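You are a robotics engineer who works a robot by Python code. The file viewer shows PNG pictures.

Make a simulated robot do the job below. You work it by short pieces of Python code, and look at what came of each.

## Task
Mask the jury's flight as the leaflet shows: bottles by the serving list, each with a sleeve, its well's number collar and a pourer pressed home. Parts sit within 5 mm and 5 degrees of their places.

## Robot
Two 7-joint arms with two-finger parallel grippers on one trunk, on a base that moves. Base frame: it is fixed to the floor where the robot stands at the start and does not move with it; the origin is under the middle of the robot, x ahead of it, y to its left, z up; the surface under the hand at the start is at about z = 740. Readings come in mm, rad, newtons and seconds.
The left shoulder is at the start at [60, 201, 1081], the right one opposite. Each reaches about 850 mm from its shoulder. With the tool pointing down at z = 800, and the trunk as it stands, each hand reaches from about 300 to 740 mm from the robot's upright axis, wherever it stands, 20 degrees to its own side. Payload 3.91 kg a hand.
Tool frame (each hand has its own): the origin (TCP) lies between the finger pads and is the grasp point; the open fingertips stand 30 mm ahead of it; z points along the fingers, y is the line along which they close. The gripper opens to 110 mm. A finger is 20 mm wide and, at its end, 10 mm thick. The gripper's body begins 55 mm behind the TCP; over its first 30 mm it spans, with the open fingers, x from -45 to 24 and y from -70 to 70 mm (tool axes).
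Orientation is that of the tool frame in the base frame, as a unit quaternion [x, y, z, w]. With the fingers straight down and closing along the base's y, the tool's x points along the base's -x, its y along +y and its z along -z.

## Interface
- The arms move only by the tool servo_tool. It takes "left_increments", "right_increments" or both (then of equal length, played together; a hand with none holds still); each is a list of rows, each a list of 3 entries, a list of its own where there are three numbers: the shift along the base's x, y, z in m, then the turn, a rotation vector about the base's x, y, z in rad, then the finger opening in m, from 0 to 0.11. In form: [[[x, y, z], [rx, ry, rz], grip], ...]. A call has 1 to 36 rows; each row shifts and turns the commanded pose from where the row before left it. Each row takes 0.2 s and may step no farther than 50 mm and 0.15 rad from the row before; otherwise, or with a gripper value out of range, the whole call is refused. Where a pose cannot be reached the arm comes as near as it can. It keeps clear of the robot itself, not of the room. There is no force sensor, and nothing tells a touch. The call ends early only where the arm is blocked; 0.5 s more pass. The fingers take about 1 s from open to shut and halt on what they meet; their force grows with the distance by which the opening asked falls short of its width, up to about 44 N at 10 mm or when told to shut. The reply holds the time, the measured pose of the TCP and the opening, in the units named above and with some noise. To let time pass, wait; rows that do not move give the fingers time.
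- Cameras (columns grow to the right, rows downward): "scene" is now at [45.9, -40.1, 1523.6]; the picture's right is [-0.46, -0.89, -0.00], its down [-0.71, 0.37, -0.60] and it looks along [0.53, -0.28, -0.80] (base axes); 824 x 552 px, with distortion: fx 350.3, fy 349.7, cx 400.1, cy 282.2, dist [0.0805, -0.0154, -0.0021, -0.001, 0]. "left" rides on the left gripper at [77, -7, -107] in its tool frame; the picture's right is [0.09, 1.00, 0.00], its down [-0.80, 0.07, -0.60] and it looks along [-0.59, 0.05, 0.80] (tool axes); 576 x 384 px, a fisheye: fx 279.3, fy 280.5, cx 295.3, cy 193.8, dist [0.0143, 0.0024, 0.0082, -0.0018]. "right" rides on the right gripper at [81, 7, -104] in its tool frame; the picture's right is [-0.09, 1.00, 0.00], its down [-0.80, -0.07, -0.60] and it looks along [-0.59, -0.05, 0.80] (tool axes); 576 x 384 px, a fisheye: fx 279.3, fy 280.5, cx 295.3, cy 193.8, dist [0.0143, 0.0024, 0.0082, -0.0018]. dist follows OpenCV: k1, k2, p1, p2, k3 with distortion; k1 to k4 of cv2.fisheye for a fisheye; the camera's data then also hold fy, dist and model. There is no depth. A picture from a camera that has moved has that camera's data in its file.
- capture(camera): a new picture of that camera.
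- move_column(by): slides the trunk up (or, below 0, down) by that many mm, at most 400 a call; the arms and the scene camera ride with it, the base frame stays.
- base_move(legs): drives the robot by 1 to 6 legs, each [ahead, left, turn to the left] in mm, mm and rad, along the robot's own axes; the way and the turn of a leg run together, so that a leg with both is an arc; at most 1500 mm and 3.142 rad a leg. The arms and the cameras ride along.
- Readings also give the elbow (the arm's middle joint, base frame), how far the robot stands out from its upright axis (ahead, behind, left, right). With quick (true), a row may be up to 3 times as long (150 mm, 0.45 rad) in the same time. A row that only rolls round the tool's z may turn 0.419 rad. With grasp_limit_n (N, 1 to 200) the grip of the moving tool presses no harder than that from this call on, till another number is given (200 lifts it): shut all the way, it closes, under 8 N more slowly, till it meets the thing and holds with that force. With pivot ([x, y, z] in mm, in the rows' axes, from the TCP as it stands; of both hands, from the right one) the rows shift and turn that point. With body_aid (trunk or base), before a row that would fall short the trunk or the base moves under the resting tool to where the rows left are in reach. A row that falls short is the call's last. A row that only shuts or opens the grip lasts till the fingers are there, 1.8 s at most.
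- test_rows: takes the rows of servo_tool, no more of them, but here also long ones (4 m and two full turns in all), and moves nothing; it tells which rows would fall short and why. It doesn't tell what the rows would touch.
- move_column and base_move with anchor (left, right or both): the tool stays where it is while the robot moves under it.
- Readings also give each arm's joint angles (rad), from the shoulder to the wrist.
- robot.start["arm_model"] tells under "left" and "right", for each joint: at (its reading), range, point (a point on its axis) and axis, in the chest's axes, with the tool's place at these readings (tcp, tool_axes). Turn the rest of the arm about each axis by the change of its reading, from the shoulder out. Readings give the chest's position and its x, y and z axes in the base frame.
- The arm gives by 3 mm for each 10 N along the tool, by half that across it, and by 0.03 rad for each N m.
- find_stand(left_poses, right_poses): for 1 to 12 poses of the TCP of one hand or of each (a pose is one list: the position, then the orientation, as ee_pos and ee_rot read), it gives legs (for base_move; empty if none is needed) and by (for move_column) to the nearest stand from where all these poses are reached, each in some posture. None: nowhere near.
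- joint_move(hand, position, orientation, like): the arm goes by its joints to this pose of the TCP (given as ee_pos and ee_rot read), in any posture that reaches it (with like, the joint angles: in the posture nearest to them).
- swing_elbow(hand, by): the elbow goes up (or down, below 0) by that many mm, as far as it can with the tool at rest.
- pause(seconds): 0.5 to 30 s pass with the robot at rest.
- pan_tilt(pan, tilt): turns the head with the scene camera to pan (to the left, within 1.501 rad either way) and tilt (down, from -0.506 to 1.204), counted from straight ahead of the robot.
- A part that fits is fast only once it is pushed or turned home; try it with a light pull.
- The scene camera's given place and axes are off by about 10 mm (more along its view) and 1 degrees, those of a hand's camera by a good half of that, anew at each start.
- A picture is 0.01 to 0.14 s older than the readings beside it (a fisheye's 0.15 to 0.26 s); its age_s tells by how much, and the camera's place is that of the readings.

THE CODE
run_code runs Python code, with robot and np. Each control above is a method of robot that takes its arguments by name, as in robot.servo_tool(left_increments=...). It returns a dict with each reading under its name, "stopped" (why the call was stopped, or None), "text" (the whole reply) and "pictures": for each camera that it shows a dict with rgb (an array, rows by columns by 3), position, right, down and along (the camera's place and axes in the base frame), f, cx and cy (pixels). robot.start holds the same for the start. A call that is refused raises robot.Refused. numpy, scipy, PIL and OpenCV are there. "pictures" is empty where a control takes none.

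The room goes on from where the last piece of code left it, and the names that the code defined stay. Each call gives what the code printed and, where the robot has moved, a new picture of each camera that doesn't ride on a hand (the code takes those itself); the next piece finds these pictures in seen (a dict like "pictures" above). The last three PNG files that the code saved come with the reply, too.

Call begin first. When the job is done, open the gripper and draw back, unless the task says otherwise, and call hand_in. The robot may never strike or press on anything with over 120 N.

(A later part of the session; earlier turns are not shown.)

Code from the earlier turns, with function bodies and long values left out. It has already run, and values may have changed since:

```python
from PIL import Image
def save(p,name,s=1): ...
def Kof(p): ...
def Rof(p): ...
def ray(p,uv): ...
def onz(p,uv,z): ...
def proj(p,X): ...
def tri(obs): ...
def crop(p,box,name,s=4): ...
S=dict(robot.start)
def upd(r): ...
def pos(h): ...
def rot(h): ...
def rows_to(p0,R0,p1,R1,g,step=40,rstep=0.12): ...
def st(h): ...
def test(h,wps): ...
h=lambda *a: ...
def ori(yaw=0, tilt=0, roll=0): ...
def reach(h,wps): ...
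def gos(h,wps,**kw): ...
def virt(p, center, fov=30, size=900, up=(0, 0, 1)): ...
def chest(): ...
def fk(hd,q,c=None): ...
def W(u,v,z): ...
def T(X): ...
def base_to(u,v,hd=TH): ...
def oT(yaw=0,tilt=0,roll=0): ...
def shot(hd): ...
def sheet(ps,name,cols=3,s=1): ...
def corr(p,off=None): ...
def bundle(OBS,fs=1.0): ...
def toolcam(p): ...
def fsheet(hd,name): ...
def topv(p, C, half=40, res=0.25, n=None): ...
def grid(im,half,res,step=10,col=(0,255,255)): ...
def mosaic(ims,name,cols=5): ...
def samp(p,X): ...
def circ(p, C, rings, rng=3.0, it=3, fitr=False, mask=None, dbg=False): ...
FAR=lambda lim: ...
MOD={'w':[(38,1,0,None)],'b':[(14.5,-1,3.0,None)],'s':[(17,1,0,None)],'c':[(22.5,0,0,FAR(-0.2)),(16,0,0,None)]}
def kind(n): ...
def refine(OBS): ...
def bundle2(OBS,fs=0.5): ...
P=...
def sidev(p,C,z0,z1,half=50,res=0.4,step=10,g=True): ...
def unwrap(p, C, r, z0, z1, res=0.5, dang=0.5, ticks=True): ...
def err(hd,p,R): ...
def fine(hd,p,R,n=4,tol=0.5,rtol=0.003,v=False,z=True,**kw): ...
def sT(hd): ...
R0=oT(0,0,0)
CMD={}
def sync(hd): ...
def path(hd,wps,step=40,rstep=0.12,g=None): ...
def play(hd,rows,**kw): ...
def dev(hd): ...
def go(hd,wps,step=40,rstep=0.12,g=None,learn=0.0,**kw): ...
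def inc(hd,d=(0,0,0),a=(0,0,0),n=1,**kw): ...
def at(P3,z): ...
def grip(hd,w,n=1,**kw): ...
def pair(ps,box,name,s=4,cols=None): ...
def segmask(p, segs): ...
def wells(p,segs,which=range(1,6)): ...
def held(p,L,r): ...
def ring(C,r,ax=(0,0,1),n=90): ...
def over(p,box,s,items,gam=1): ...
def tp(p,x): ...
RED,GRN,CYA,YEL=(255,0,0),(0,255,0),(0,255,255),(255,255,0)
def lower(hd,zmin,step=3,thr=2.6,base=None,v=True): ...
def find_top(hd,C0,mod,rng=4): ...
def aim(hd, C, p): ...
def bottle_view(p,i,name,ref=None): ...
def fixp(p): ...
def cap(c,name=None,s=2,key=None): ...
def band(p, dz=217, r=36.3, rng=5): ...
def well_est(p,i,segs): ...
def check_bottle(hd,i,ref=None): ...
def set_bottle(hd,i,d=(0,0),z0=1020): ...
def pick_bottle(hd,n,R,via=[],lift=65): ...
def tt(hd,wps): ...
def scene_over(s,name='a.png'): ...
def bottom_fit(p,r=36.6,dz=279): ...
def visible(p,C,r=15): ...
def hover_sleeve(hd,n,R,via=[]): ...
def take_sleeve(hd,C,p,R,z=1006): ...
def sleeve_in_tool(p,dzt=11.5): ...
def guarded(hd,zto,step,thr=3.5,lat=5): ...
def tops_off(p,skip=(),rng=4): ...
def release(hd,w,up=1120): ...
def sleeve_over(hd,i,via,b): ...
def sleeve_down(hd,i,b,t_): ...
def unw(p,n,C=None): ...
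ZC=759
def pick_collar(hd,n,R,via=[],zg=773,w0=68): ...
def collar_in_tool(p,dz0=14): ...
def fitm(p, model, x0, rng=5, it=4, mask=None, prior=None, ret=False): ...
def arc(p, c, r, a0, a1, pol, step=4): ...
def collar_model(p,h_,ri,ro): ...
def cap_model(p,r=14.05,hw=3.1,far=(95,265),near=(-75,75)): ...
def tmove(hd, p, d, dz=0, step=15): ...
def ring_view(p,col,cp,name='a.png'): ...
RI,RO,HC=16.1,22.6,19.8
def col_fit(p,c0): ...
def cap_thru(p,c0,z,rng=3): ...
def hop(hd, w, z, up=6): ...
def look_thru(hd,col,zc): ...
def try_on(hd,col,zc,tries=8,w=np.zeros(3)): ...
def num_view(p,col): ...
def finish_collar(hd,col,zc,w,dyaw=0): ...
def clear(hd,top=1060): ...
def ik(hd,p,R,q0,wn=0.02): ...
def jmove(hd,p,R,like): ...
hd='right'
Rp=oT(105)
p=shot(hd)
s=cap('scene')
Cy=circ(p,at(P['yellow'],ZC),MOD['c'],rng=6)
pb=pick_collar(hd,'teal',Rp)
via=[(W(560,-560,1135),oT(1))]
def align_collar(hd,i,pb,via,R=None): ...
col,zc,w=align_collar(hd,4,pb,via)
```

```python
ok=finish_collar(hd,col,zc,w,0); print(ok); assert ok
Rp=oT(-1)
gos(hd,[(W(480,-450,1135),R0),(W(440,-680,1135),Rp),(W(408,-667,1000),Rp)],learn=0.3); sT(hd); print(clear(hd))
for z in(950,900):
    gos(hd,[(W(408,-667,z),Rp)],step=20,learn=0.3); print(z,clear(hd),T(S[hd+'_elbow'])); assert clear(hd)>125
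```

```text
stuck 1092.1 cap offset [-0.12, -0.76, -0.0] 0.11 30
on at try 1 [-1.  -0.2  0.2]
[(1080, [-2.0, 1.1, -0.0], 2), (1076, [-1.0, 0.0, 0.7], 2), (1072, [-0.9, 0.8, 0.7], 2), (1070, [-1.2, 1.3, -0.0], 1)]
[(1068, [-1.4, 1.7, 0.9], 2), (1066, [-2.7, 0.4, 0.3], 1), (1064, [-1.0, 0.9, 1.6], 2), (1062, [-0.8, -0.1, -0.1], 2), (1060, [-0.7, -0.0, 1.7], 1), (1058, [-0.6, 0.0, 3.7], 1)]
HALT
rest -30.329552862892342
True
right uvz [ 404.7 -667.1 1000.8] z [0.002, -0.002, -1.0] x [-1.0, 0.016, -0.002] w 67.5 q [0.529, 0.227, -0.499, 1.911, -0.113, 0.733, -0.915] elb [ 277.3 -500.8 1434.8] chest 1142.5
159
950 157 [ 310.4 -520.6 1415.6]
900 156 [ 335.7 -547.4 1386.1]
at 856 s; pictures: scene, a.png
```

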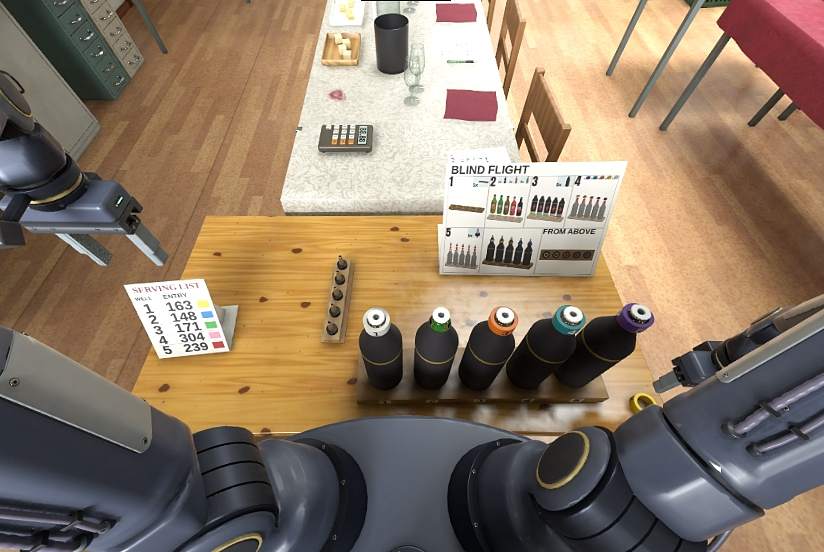

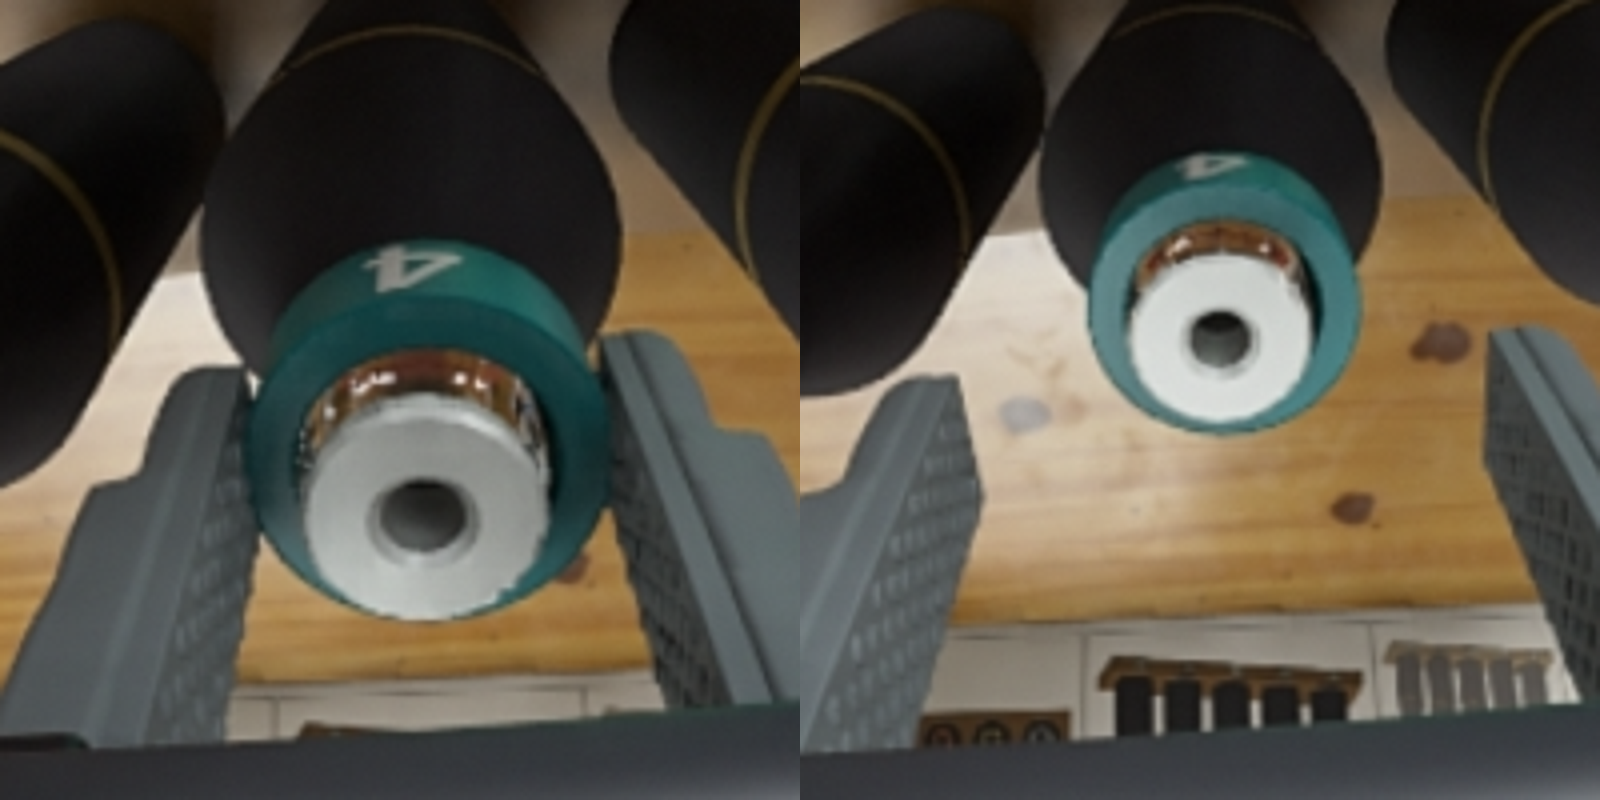

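```python
pb=pick_collar(hd,'yellow',Rp); print(clear(hd))
gos(hd,[(W(420,-680,1000),Rp),(W(450,-680,1140),Rp)],step=25); sT(hd)
via=[(W(580,-560,1140),oT(1)),(W(580,-250,1135),oT(1))]
assert reach(hd,via+[(at(P['t2']+W(45,0,0),1103),oT(1)),(at(P['t2'],1100),oT(1)),(at(P['t2'],1055),oT(1))])
col,zc,w=align_collar(hd,2,pb,via)
```

```text
[ 408.3 -667.2  759. ] shift [ 0. -0.] 0.17 76
 second look [-0.6  0.1] 0.11 76
(array([-0.8,  0.4, -1.7]), array([ 0.2, -2. , -1. ]))
width 43.8
150
right uvz [ 449.8 -680.8 1141.4] z [-0.004, 0.002, -1.0] x [-1.0, 0.02, 0.004] w 43.8 q [0.354, 0.089, -0.471, 1.59, -0.209, 1.222, -0.754] elb [ 240.  -474.3 1454.1] chest 1140.2
collar [-0.2 -0.2 13.7] 0.15 144
cap [46.7  2.3 45.9] expected [45.9  1.4 45.5] 0.2 75
collar again [-0.5 -0.2 14.3] 0.21 125
cap top z 1056.9039020907899
[-0.33, -0.45, 2.5] 0.1 30 [-1.2  0.  -0.4]
[0.18, 0.36, 2.5] 0.1 30 [-1.2  0.8  0.9]
[0.43, 0.12, 2.5] 0.11 29 [-0.8  0.8  0.5]
at 882 s; pictures: scene, a.png, b.png
```

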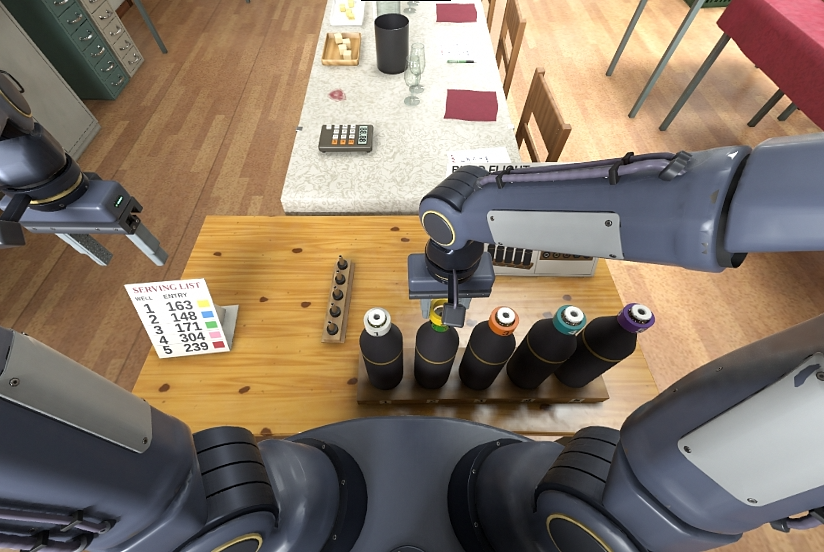

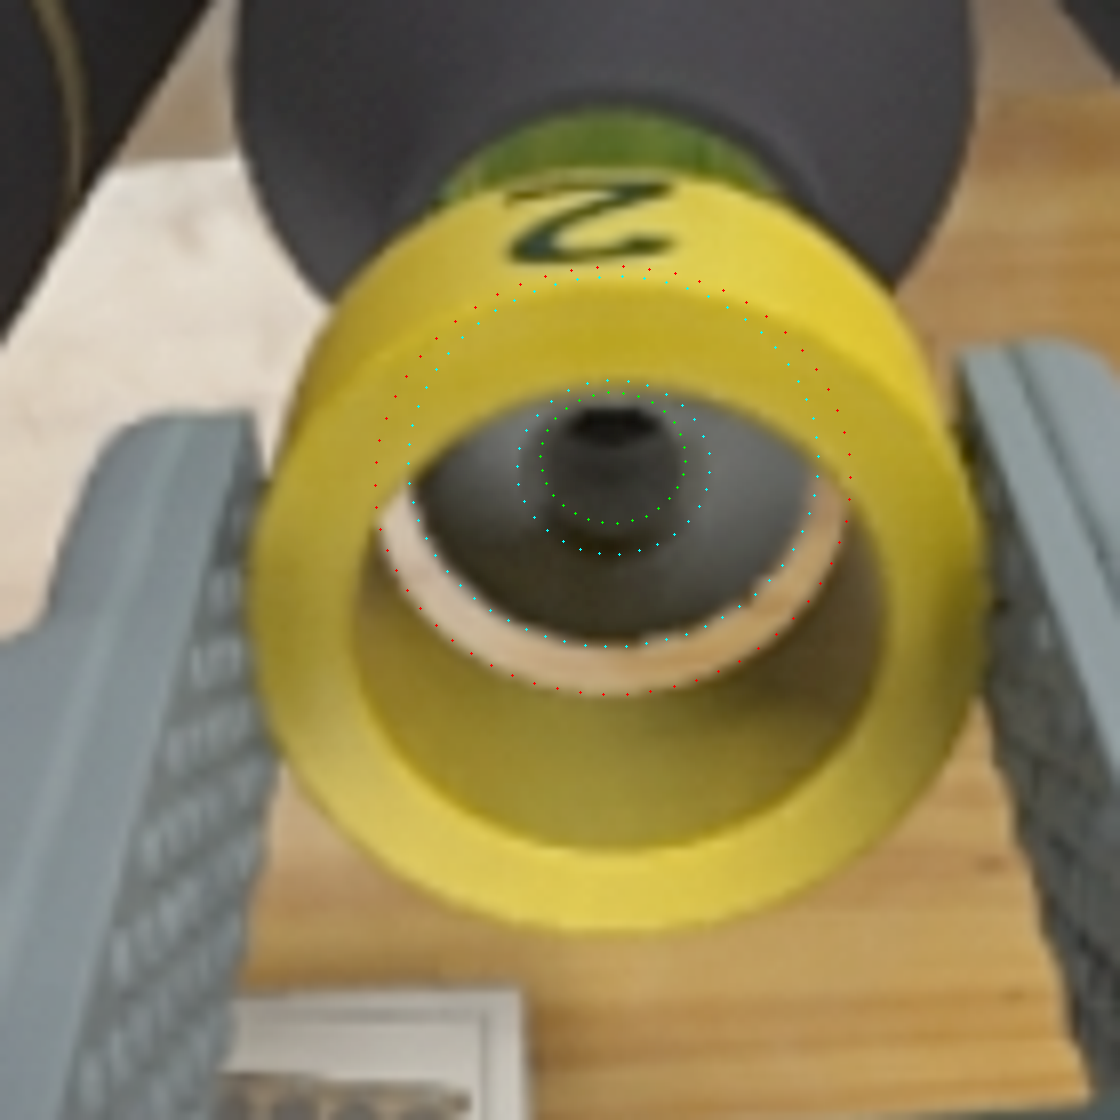

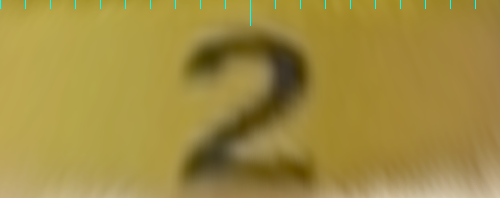

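```python
ok=finish_collar(hd,col,zc,w,0); print(ok); assert ok
gos(hd,[(W(560,-220,1150),R0),(W(600,-500,1170),R0),(W(540,-690,1230),R0)],learn=0.3); sT(hd)
hd='left'; sT(hd)
PV=[]
for wp in [[(W(600,150,1100),R0),(W(600,60,920),R0)],[(W(690,40,900),R0)],[(W(670,60,900),oT(-80))],[(W(670,110,880),oT(-85,30))]]:
    gos(hd,wp,g=0.11,learn=0.3); print(clear(hd)); PV.append(shot(hd))
sT(hd)
sheet(PV,'b.png',2,1.6)
```

```text
on at try 0 [-0.7 -0.2  0.4]
[(1079, [-0.8, 1.2, 0.1], 11), (1075, [-0.2, 0.1, 0.8], 11), (1071, [-0.2, 0.6, 1.2], 11), (1069, [-0.4, -1.1, 2.7], 11)]
[(1067, [-0.8, 0.8, 0.4], 11), (1065, [0.8, 0.1, 0.4], 11), (1063, [-1.4, -0.4, -0.3], 11), (1061, [-0.7, -0.2, 1.7], 11), (1059, [-0.1, 0.4, 2.7], 11)]
HALT
rest -29.300996267874552
True
right uvz [ 538.3 -690.8 1230.2] z [0.004, -0.004, -1.0] x [-1.0, 0.002, -0.004] w 67.6 q [0.291, 0.274, -0.422, 1.1, -0.157, 1.56, -0.703] elb [ 299.7 -487.3 1437.6] chest 1139.7
left uvz [ 521.4  250.8 1169.6] z [-0.0, 0.002, -1.0] x [-1.0, 0.004, 0.0] w 67.6 q [-0.937, 0.251, -1.506, 1.682, -0.051, 1.255, -0.532] elb [ 262.5   99.  1472. ] chest 1139.7
208
221
245
297
left uvz [669.  110.  882.2] z [0.043, -0.499, -0.866] x [-0.076, 0.862, -0.5] w 109.5 q [0.354, 0.911, -0.047, 1.484, 0.304, 0.792, -2.091] elb [ 466.   210.5 1303.5] chest 1140.3
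at 908 s; pictures: scene, a.png, b.png
```

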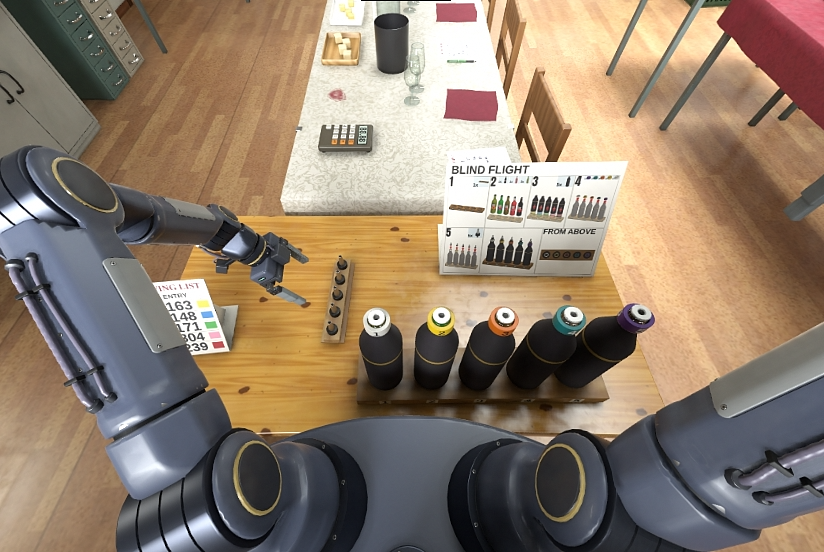

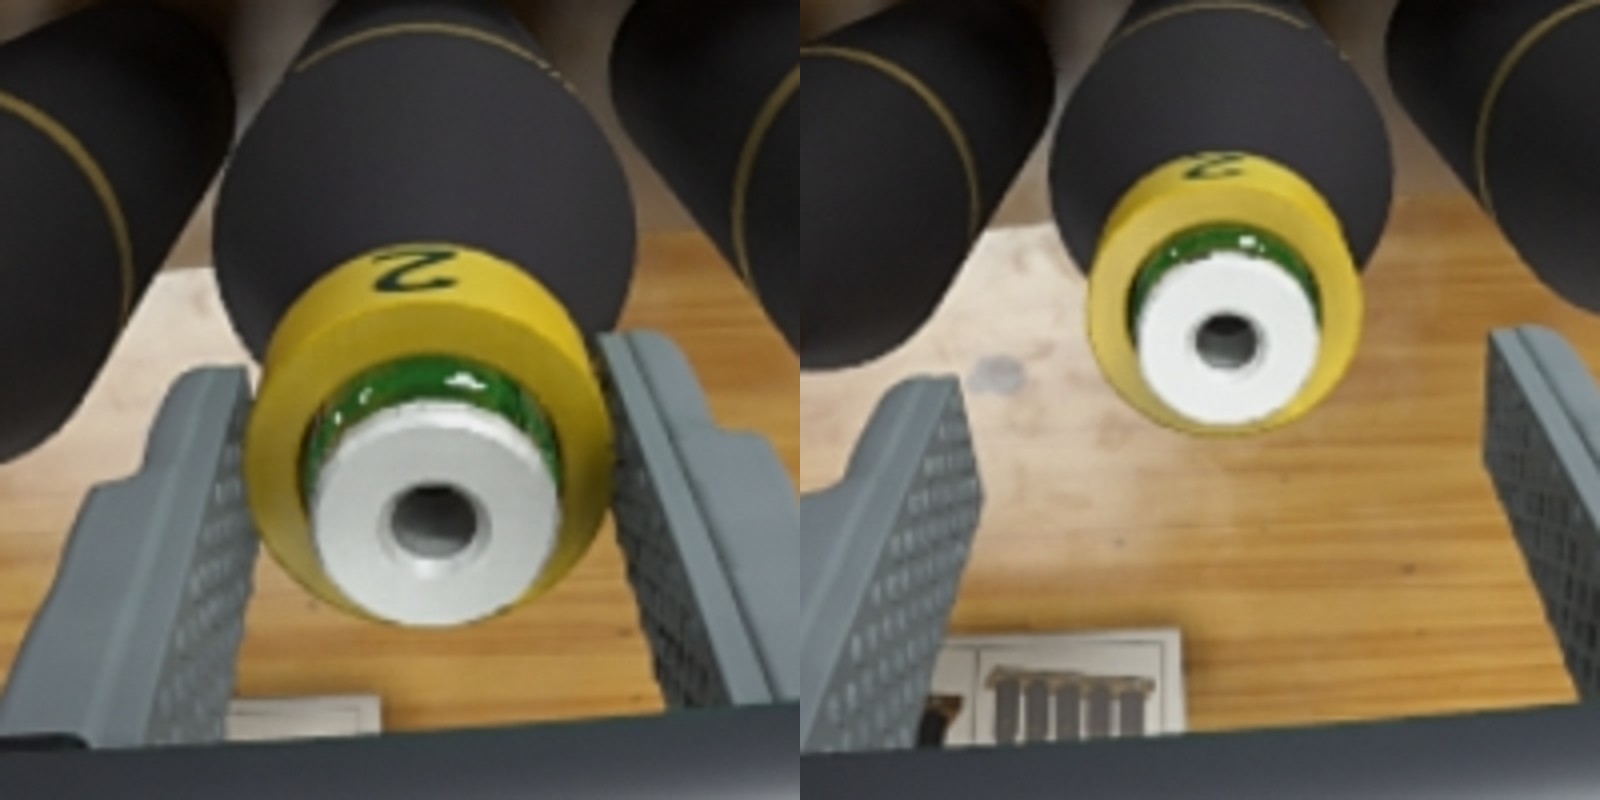

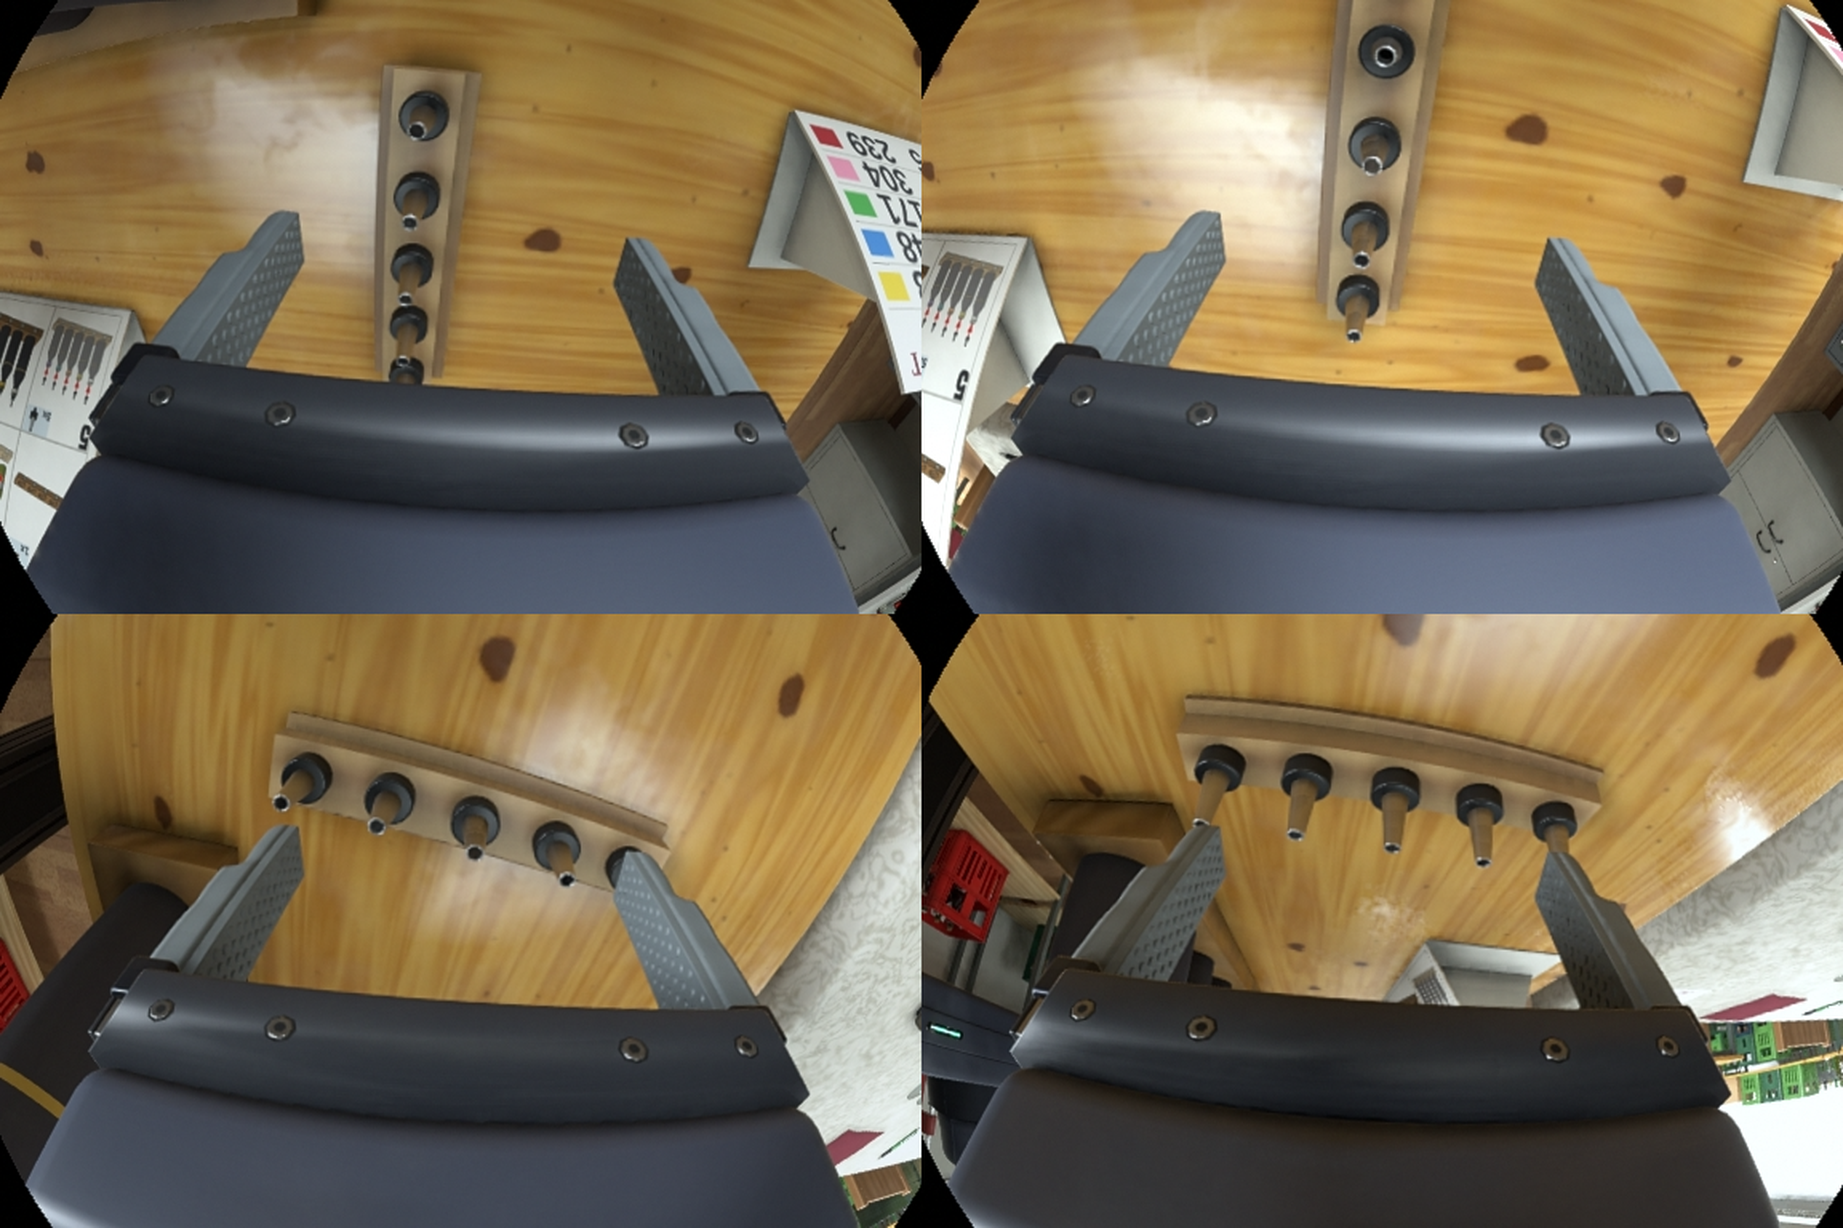

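```python
tips=[{1:(418,130),2:(410,223),3:(404,298),4:(401,360)},{2:(1385,53),3:(1372,166),4:(1362,260),5:(1353,337)},{1:(281,802),2:(377,827),3:(474,852),4:(567,879)},{1:(1199,824),2:(1295,834),3:(1392,847),4:(1483,861)}]
PT={}
for j in range(1,5):
    o=[(corr(PV[k]),(np.array(tips[k][j])+.5)/1.6-.5-[k%2*576,k//2*384]) for k in range(4) if j in tips[k]]
    X,e=tri(o); PT[j]=X; print(j,T(X),e)
zt=np.mean([PT[j][2] for j in PT]); PT[5]=onz(corr(PV[1]),(np.array(tips[1][5])+.5)/1.6-.5-[576,0],zt); print(T(PT[5]))
mosaic([sidev(PV[3],PT[3],735,830,25,0.1,5),sidev(PV[3],PT[2],735,830,25,0.1,5),sidev(PV[1],PT[5],735,830,25,0.1,5)],'a.png',3)
mosaic([grid(topv(PV[1],at(PT[2],781),20,0.08),20,0.08,5),grid(topv(PV[1],at(PT[2],zt),20,0.08),20,0.08,5),grid(topv(PV[2],at(PT[3],781),20,0.08),20,0.08,5)],'b.png',3)
```

```text
1 [581.5  35.  808.2] [array([ 0.4, -1.6]), array([ 0.6, -0.9]), array([1. , 1.5])]
2 [631.7  32.4 807.4] [array([-0.3, -1.7]), array([0.4, 0.1]), array([ 1. , -1.1]), array([0.6, 1.8])]
3 [681.6  30.4 806.6] [array([ 0.3, -0.5]), array([-0.3, -1.8]), array([ 1.7, -0.3]), array([0.3, 1.2])]
4 [731.9  28.6 806. ] [array([ 0.4, -0.2]), array([-0.8, -1.1]), array([ 0.9, -0.5]), array([0.2, 1. ])]
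[782.8  26.8 807.1]
at 908 s; pictures: a.png, b.png
```

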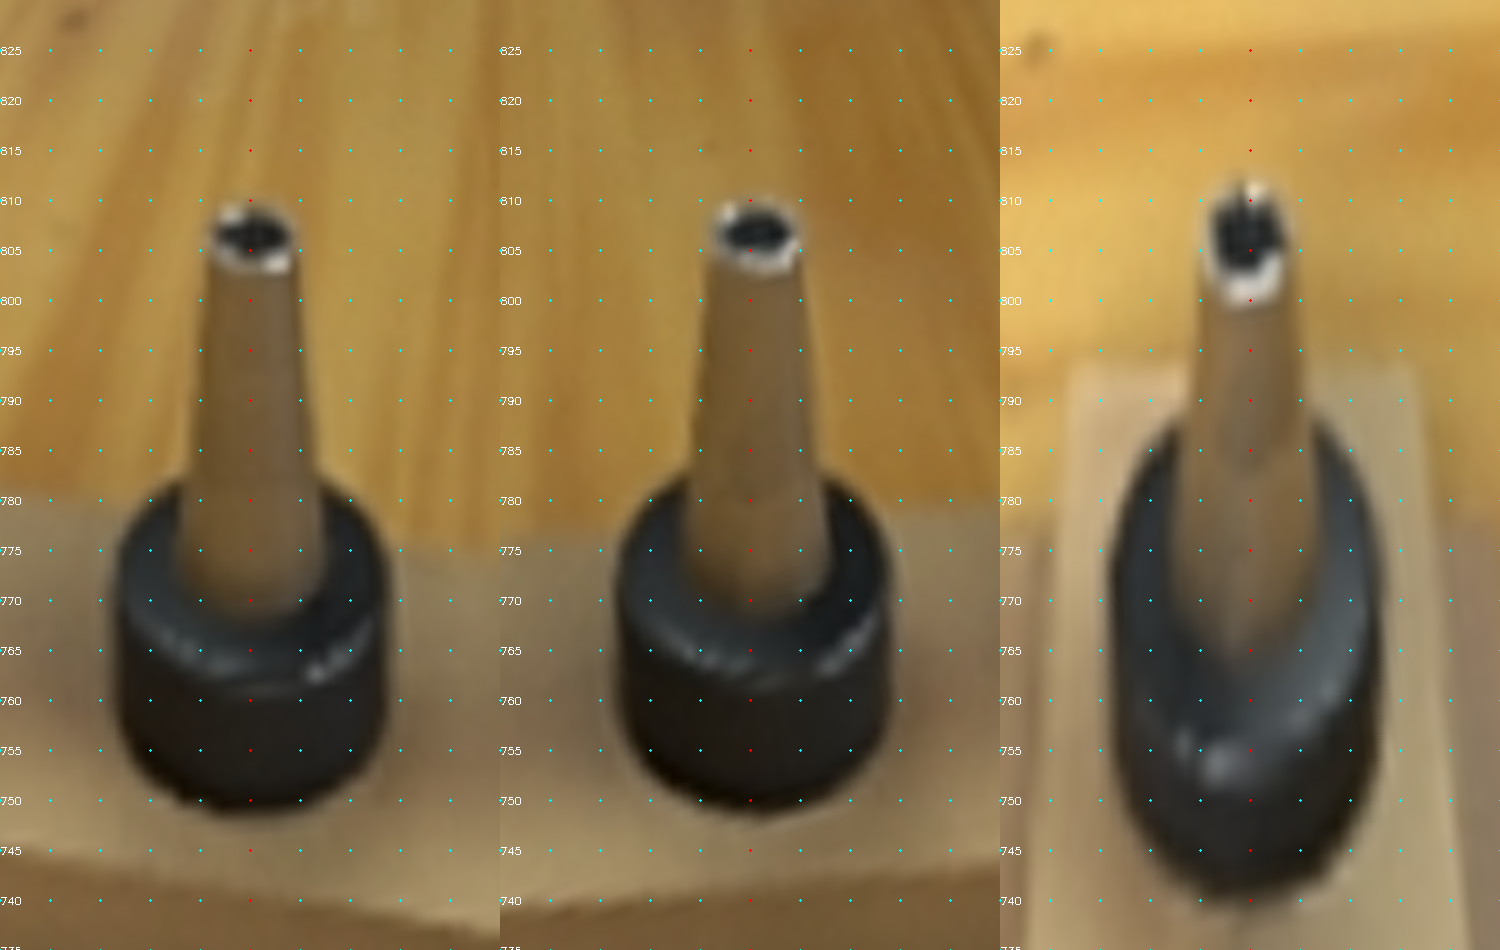

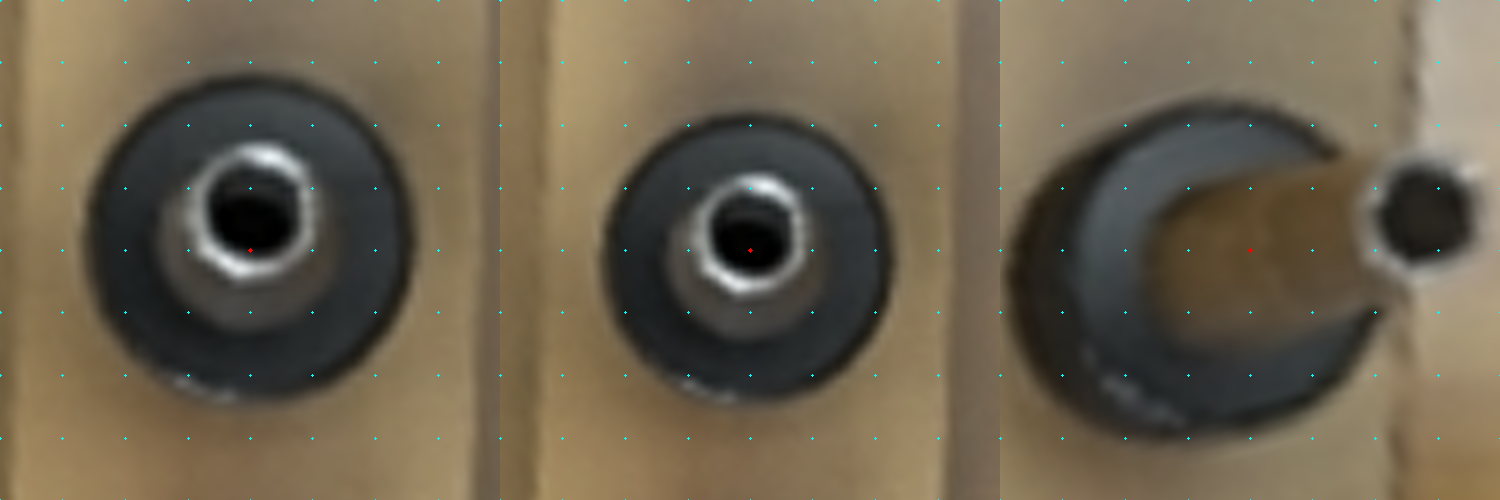

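```python
hd='left'
RF,HF=13.7,12.0
def fl_model(p,rf=RF,hf=HF,far=((100,150),(210,260)),near=(-70,70)):
    return lambda x:[arc(p,x[:3],rf,a,b,1) for a,b in far]+[arc(p,[x[0],x[1],x[2]+hf],rf,*near,1)]
def hover_pourer(hd,j,via,R=None):
    R=R or R0; C0=at(PT[j],772)
    gos(hd,via+[(at(C0,900),R)],g=0.05,learn=0.3); gos(hd,[(at(C0,850),R)],step=20,learn=0.3)
    p=shot(hd); c0=p['R'].inv().apply(C0-p['tcp']); x,e,ni=fitm(p,fl_model(p),c0,rng=6,prior=[1e-3,1e-3,1]); print('flange',x,'expected',c0,e,ni,'clear',clear(hd))
    return tp(p,x),p,x
C,p,x=hover_pourer(hd,2,[(W(650,80,920),oT(-60,10)),(W(632,40,920),R0)])
z=p['R'].as_matrix()[:,2]
Image.fromarray(over(p,(240,60,350,180),9,[(ring(C,RF,z,40),RED),(ring(C+z*HF,RF,z,40),CYA),(ring(C-z*35,4.6,z,20),RED)],0.8)).save('a.png')
print(fitm(p,lambda x:fl_model(p,x[3],x[4])(x),np.r_[x,RF,HF],prior=[1e-3,1e-3,1,1e-3,1e-3]))
```

```text
flange [-0.8 -0.2 76.9] expected [ 0.   0.1 79.4] 0.06 62 clear 182
(array([-0.8, -0.2, 76.9, 13.7, 12.1]), 0.1, 62)
at 913 s; pictures: scene, a.png
```

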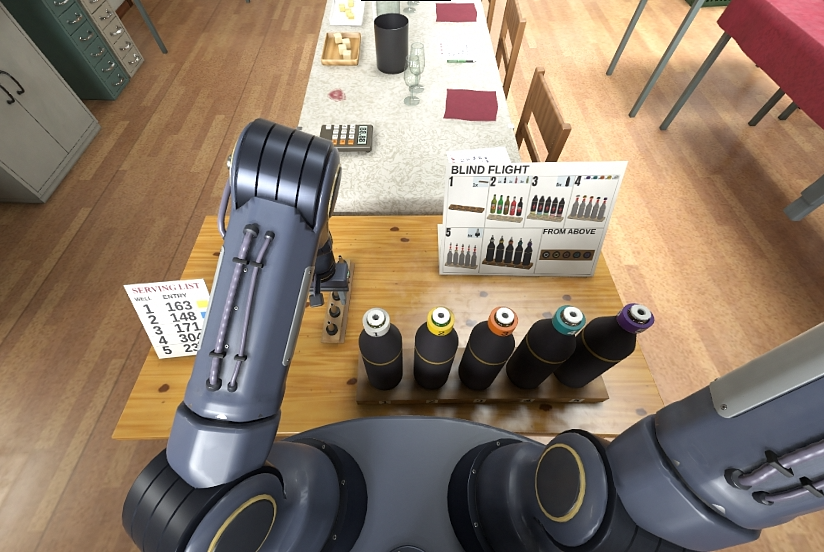

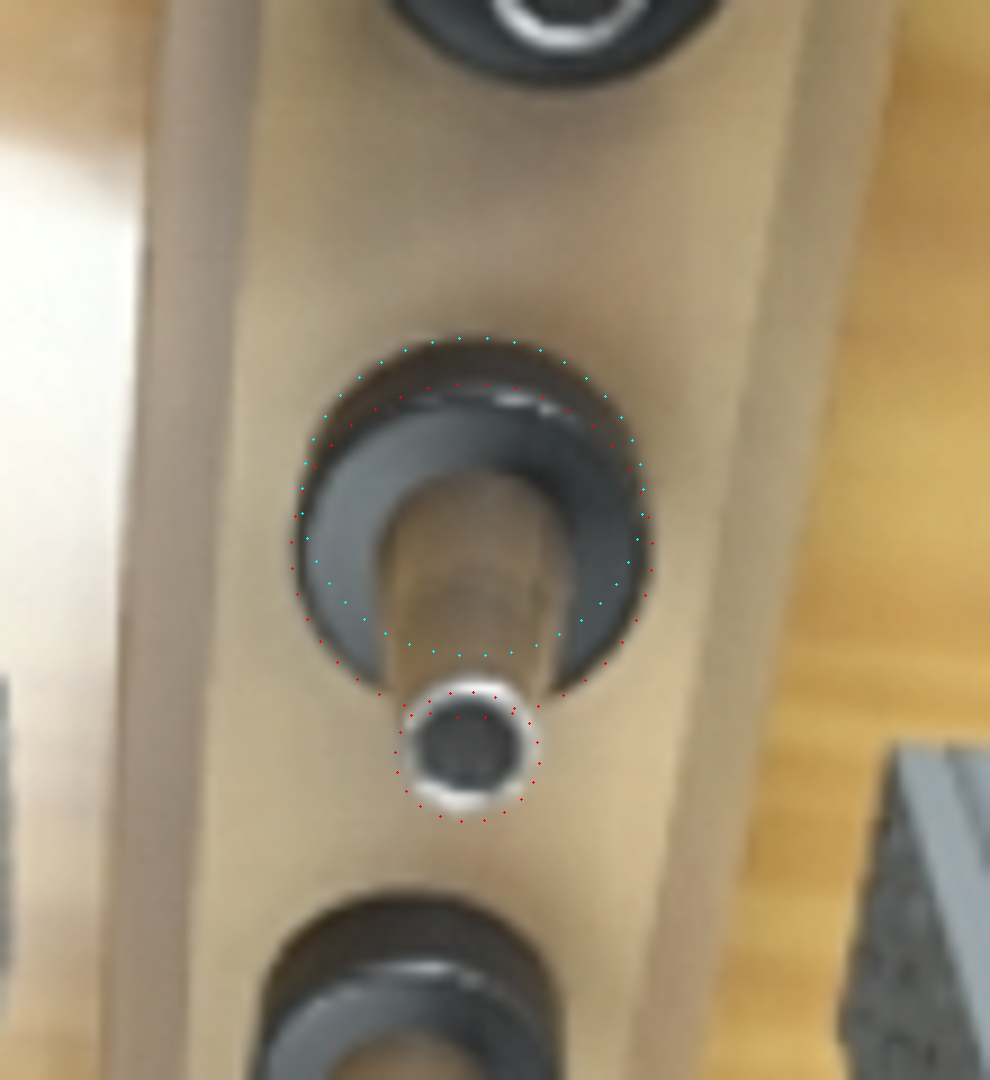

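```python
YOFF={'left':-1.9,'right':-0.2}
def take_pourer(hd,C,p,R=None,zg=793.5):
    R=R or R0; t=aim(hd,C,p)-R.apply([0,YOFF[hd],0])
    gos(hd,[(at(t,812),R)],step=15,g=0.044)
    p=shot(hd); c0=p['R'].inv().apply(C-p['tcp']); x,e,ni=fitm(p,fl_model(p),c0,rng=5,prior=[1e-3,1e-3,0.3]); print(' second look',x,e,ni,'z top',tp(p,x)[2])
    if ni>35: t=t+0.6*R.apply([x[0],x[1]-YOFF[hd],0])
    gos(hd,[(at(t,zg),R)],step=7); print(dev(hd),clear(hd))
    grip(hd,33); w=grip(hd,0); print('width',w); assert 23<w<30
    pa=shot(hd); inc(hd,(0,0,8),n=2); print(dev(hd)); inc(hd,(0,0,22),n=3); print(dev(hd)); inc(hd,(0,0,40),n=2); pb=shot(hd)
    pair([pa,pb],(225,70,365,240),'a.png',6); return pa,pb
pa,pb=take_pourer(hd,C,p)
```

```text
second look [-0.6 -2.2 38.1] 0.1 62 z top 774.012382625821
(array([-0.1, -0.9, -1.8]), array([-4.4,  3.6,  3.8])) 170
width 26.4
(array([-0.2,  1.3, -1.2]), array([-2.6,  5.8,  3.8]))
(array([ 0.2, -0.6, -0.1]), array([-2.6,  5.8,  3.8]))
at 920 s; pictures: scene, a.png
```

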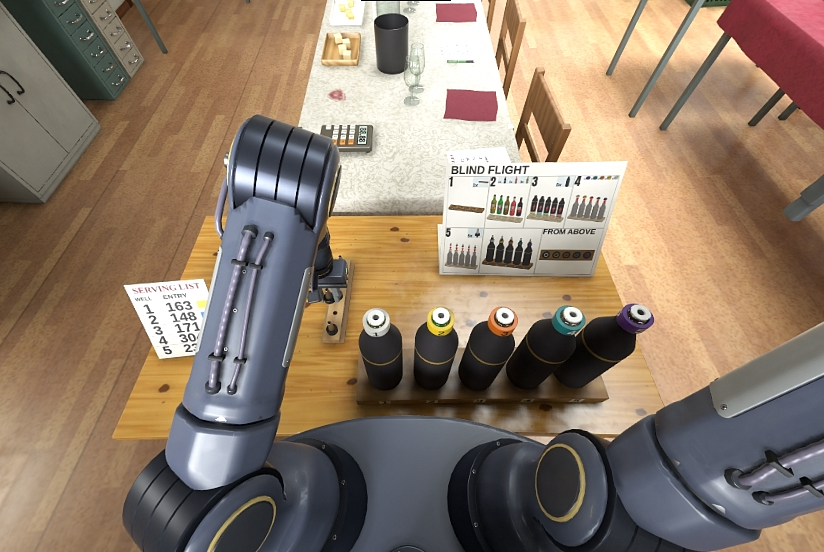

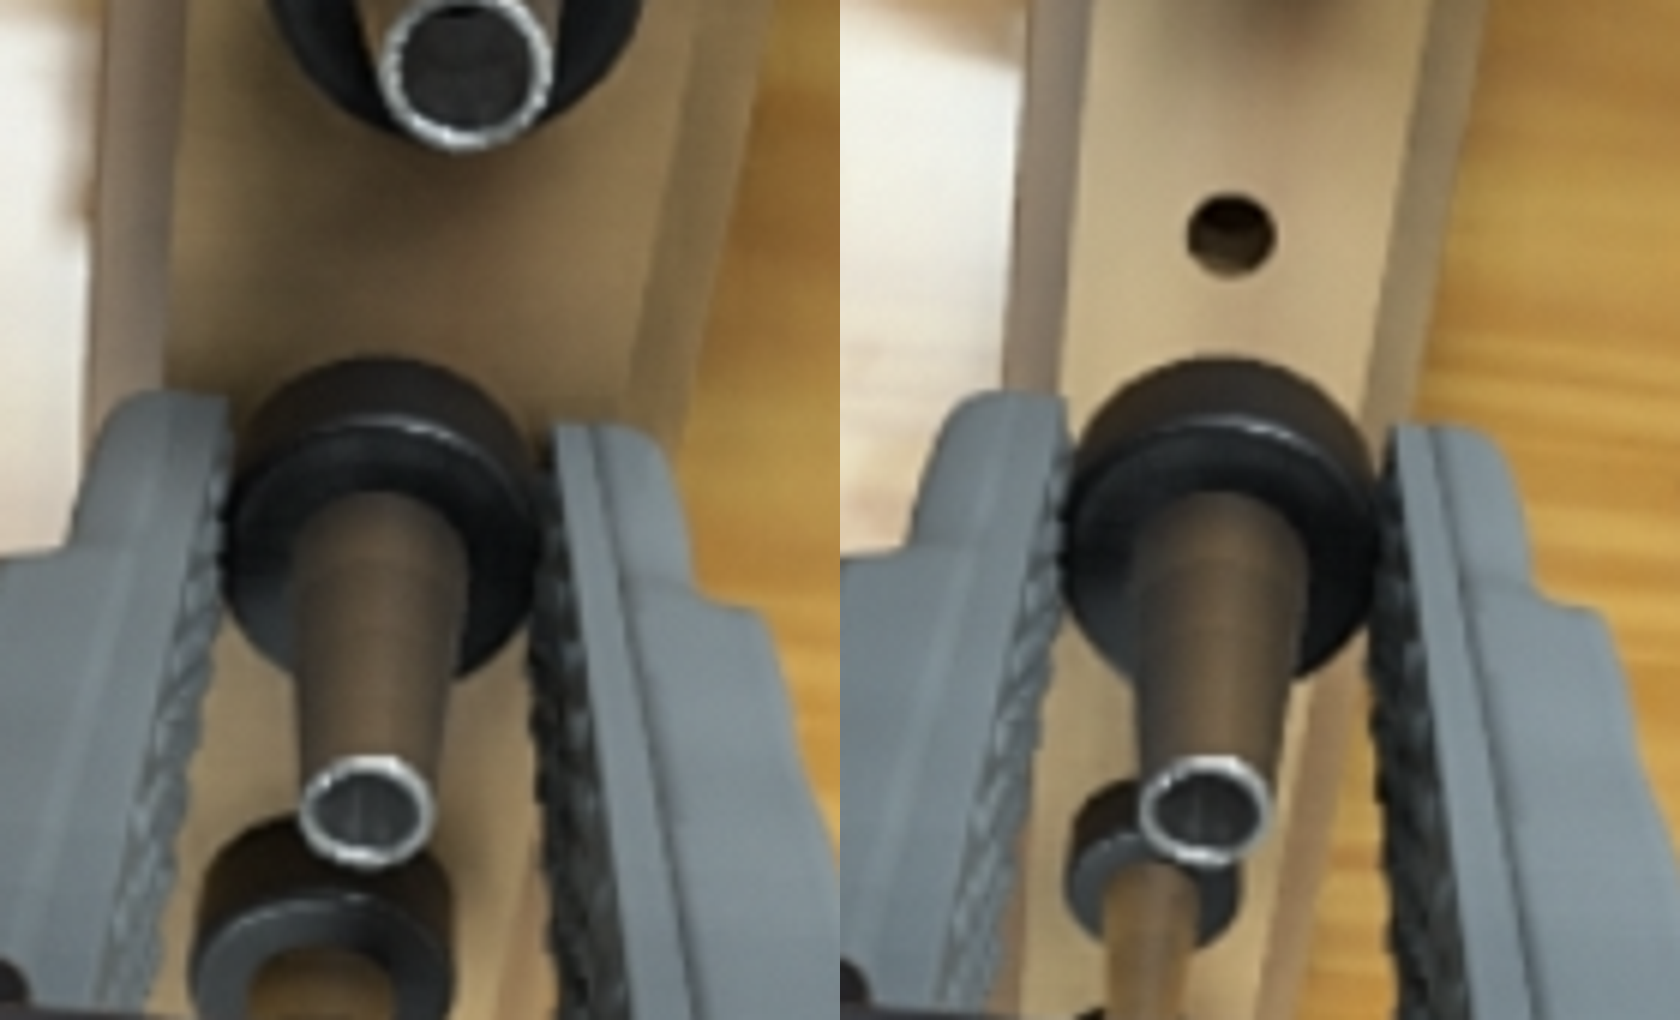

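```python
def pour_fit(p,c0):
    mod=lambda x:[arc(p,x[:3],RF,a,b,1) for a,b in((118,146),(214,242))]+[arc(p,[x[0],x[1],x[2]+HF],RF,-55,55,1)]
    return fitm(p,mod,c0,rng=4,prior=[1e-3,1e-3,1])
fl,e,ni=pour_fit(pb,np.array([-0.5,-1.9,18.5])); print(fl,e,ni)
hd='left'
gos(hd,[(W(632,32,1150),R0),(at(P['t1']+W(45,0,0),1150),R0)],step=30,learn=0.4); gos(hd,[(at(P['t1']+W(45,0,0),1120),R0)],learn=0.4); sT(hd)
Rw=oT(90,55)
wp=[(W(560,-560,1230),oT(45,25)),(W(500,-330,1200),Rw),(W(490,-250,1125),Rw)]
print(reach('right',wp))
```

```text
[-0.8 -2.  18.9] 0.15 43
left uvz [ 512.2 -103.9 1118.9] z [-0.004, -0.002, -1.0] x [-1.0, -0.004, 0.004] w 26.4 q [-1.468, 0.67, -1.185, 1.887, 0.319, 1.115, 0.18] elb [ 232.7  -52.2 1461.8] chest 1141.1
True
at 924 s; pictures: scene
```

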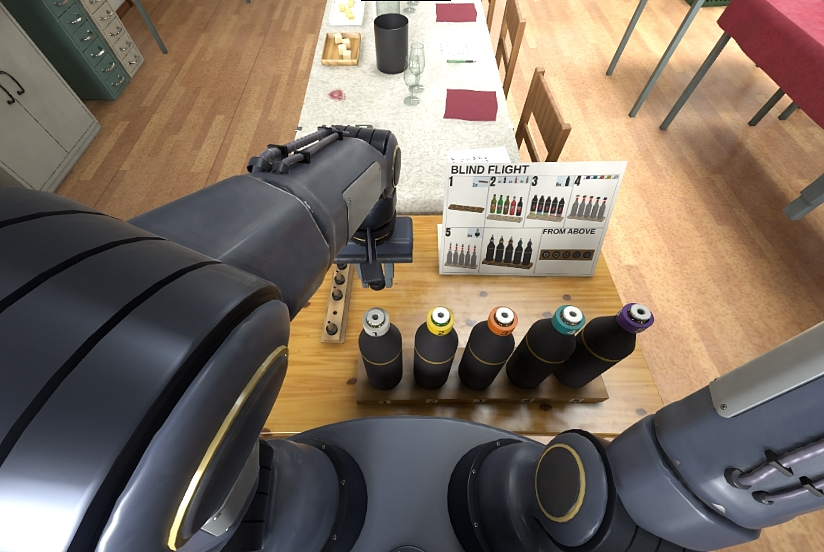

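```python
gos('right',wp[:2],g=0.11,learn=0.3); sT('right'); print(clear('right'))
gos('right',wp[2:],step=20,learn=0.3); sT('right'); print(clear('right'))
pr=shot('right'); pl=shot('left'); save(pr,'a.png',2)
ax=tp(pl,fl); print(T(ax),T(corr(pr)['position']))
mosaic([sidev(pr,ax,1040,1145,30,0.1,5),sidev(pr,P['t1'],1000,1105,30,0.1,5)],'b.png',2)
```

```text
right uvz [ 499.4 -329.3 1202.2] z [0.006, 0.82, -0.573] x [-0.008, -0.573, -0.82] w 109.8 q [0.119, 0.021, -0.14, 1.944, 0.6, 1.389, -2.002] elb [ 221.1 -467.2 1461.4] chest 1141.1
188
right uvz [ 489.3 -249.2 1124.5] z [0.003, 0.819, -0.574] x [-0.008, -0.574, -0.819] w 109.8 q [0.044, 0.15, -0.058, 2.185, 0.745, 1.019, -2.138] elb [ 264.2 -465.7 1454.9] chest 1140.8
107
[ 513.7 -105.4 1099.9] [ 486.  -372.5 1129.4]
at 930 s; pictures: scene, a.png, b.png
```

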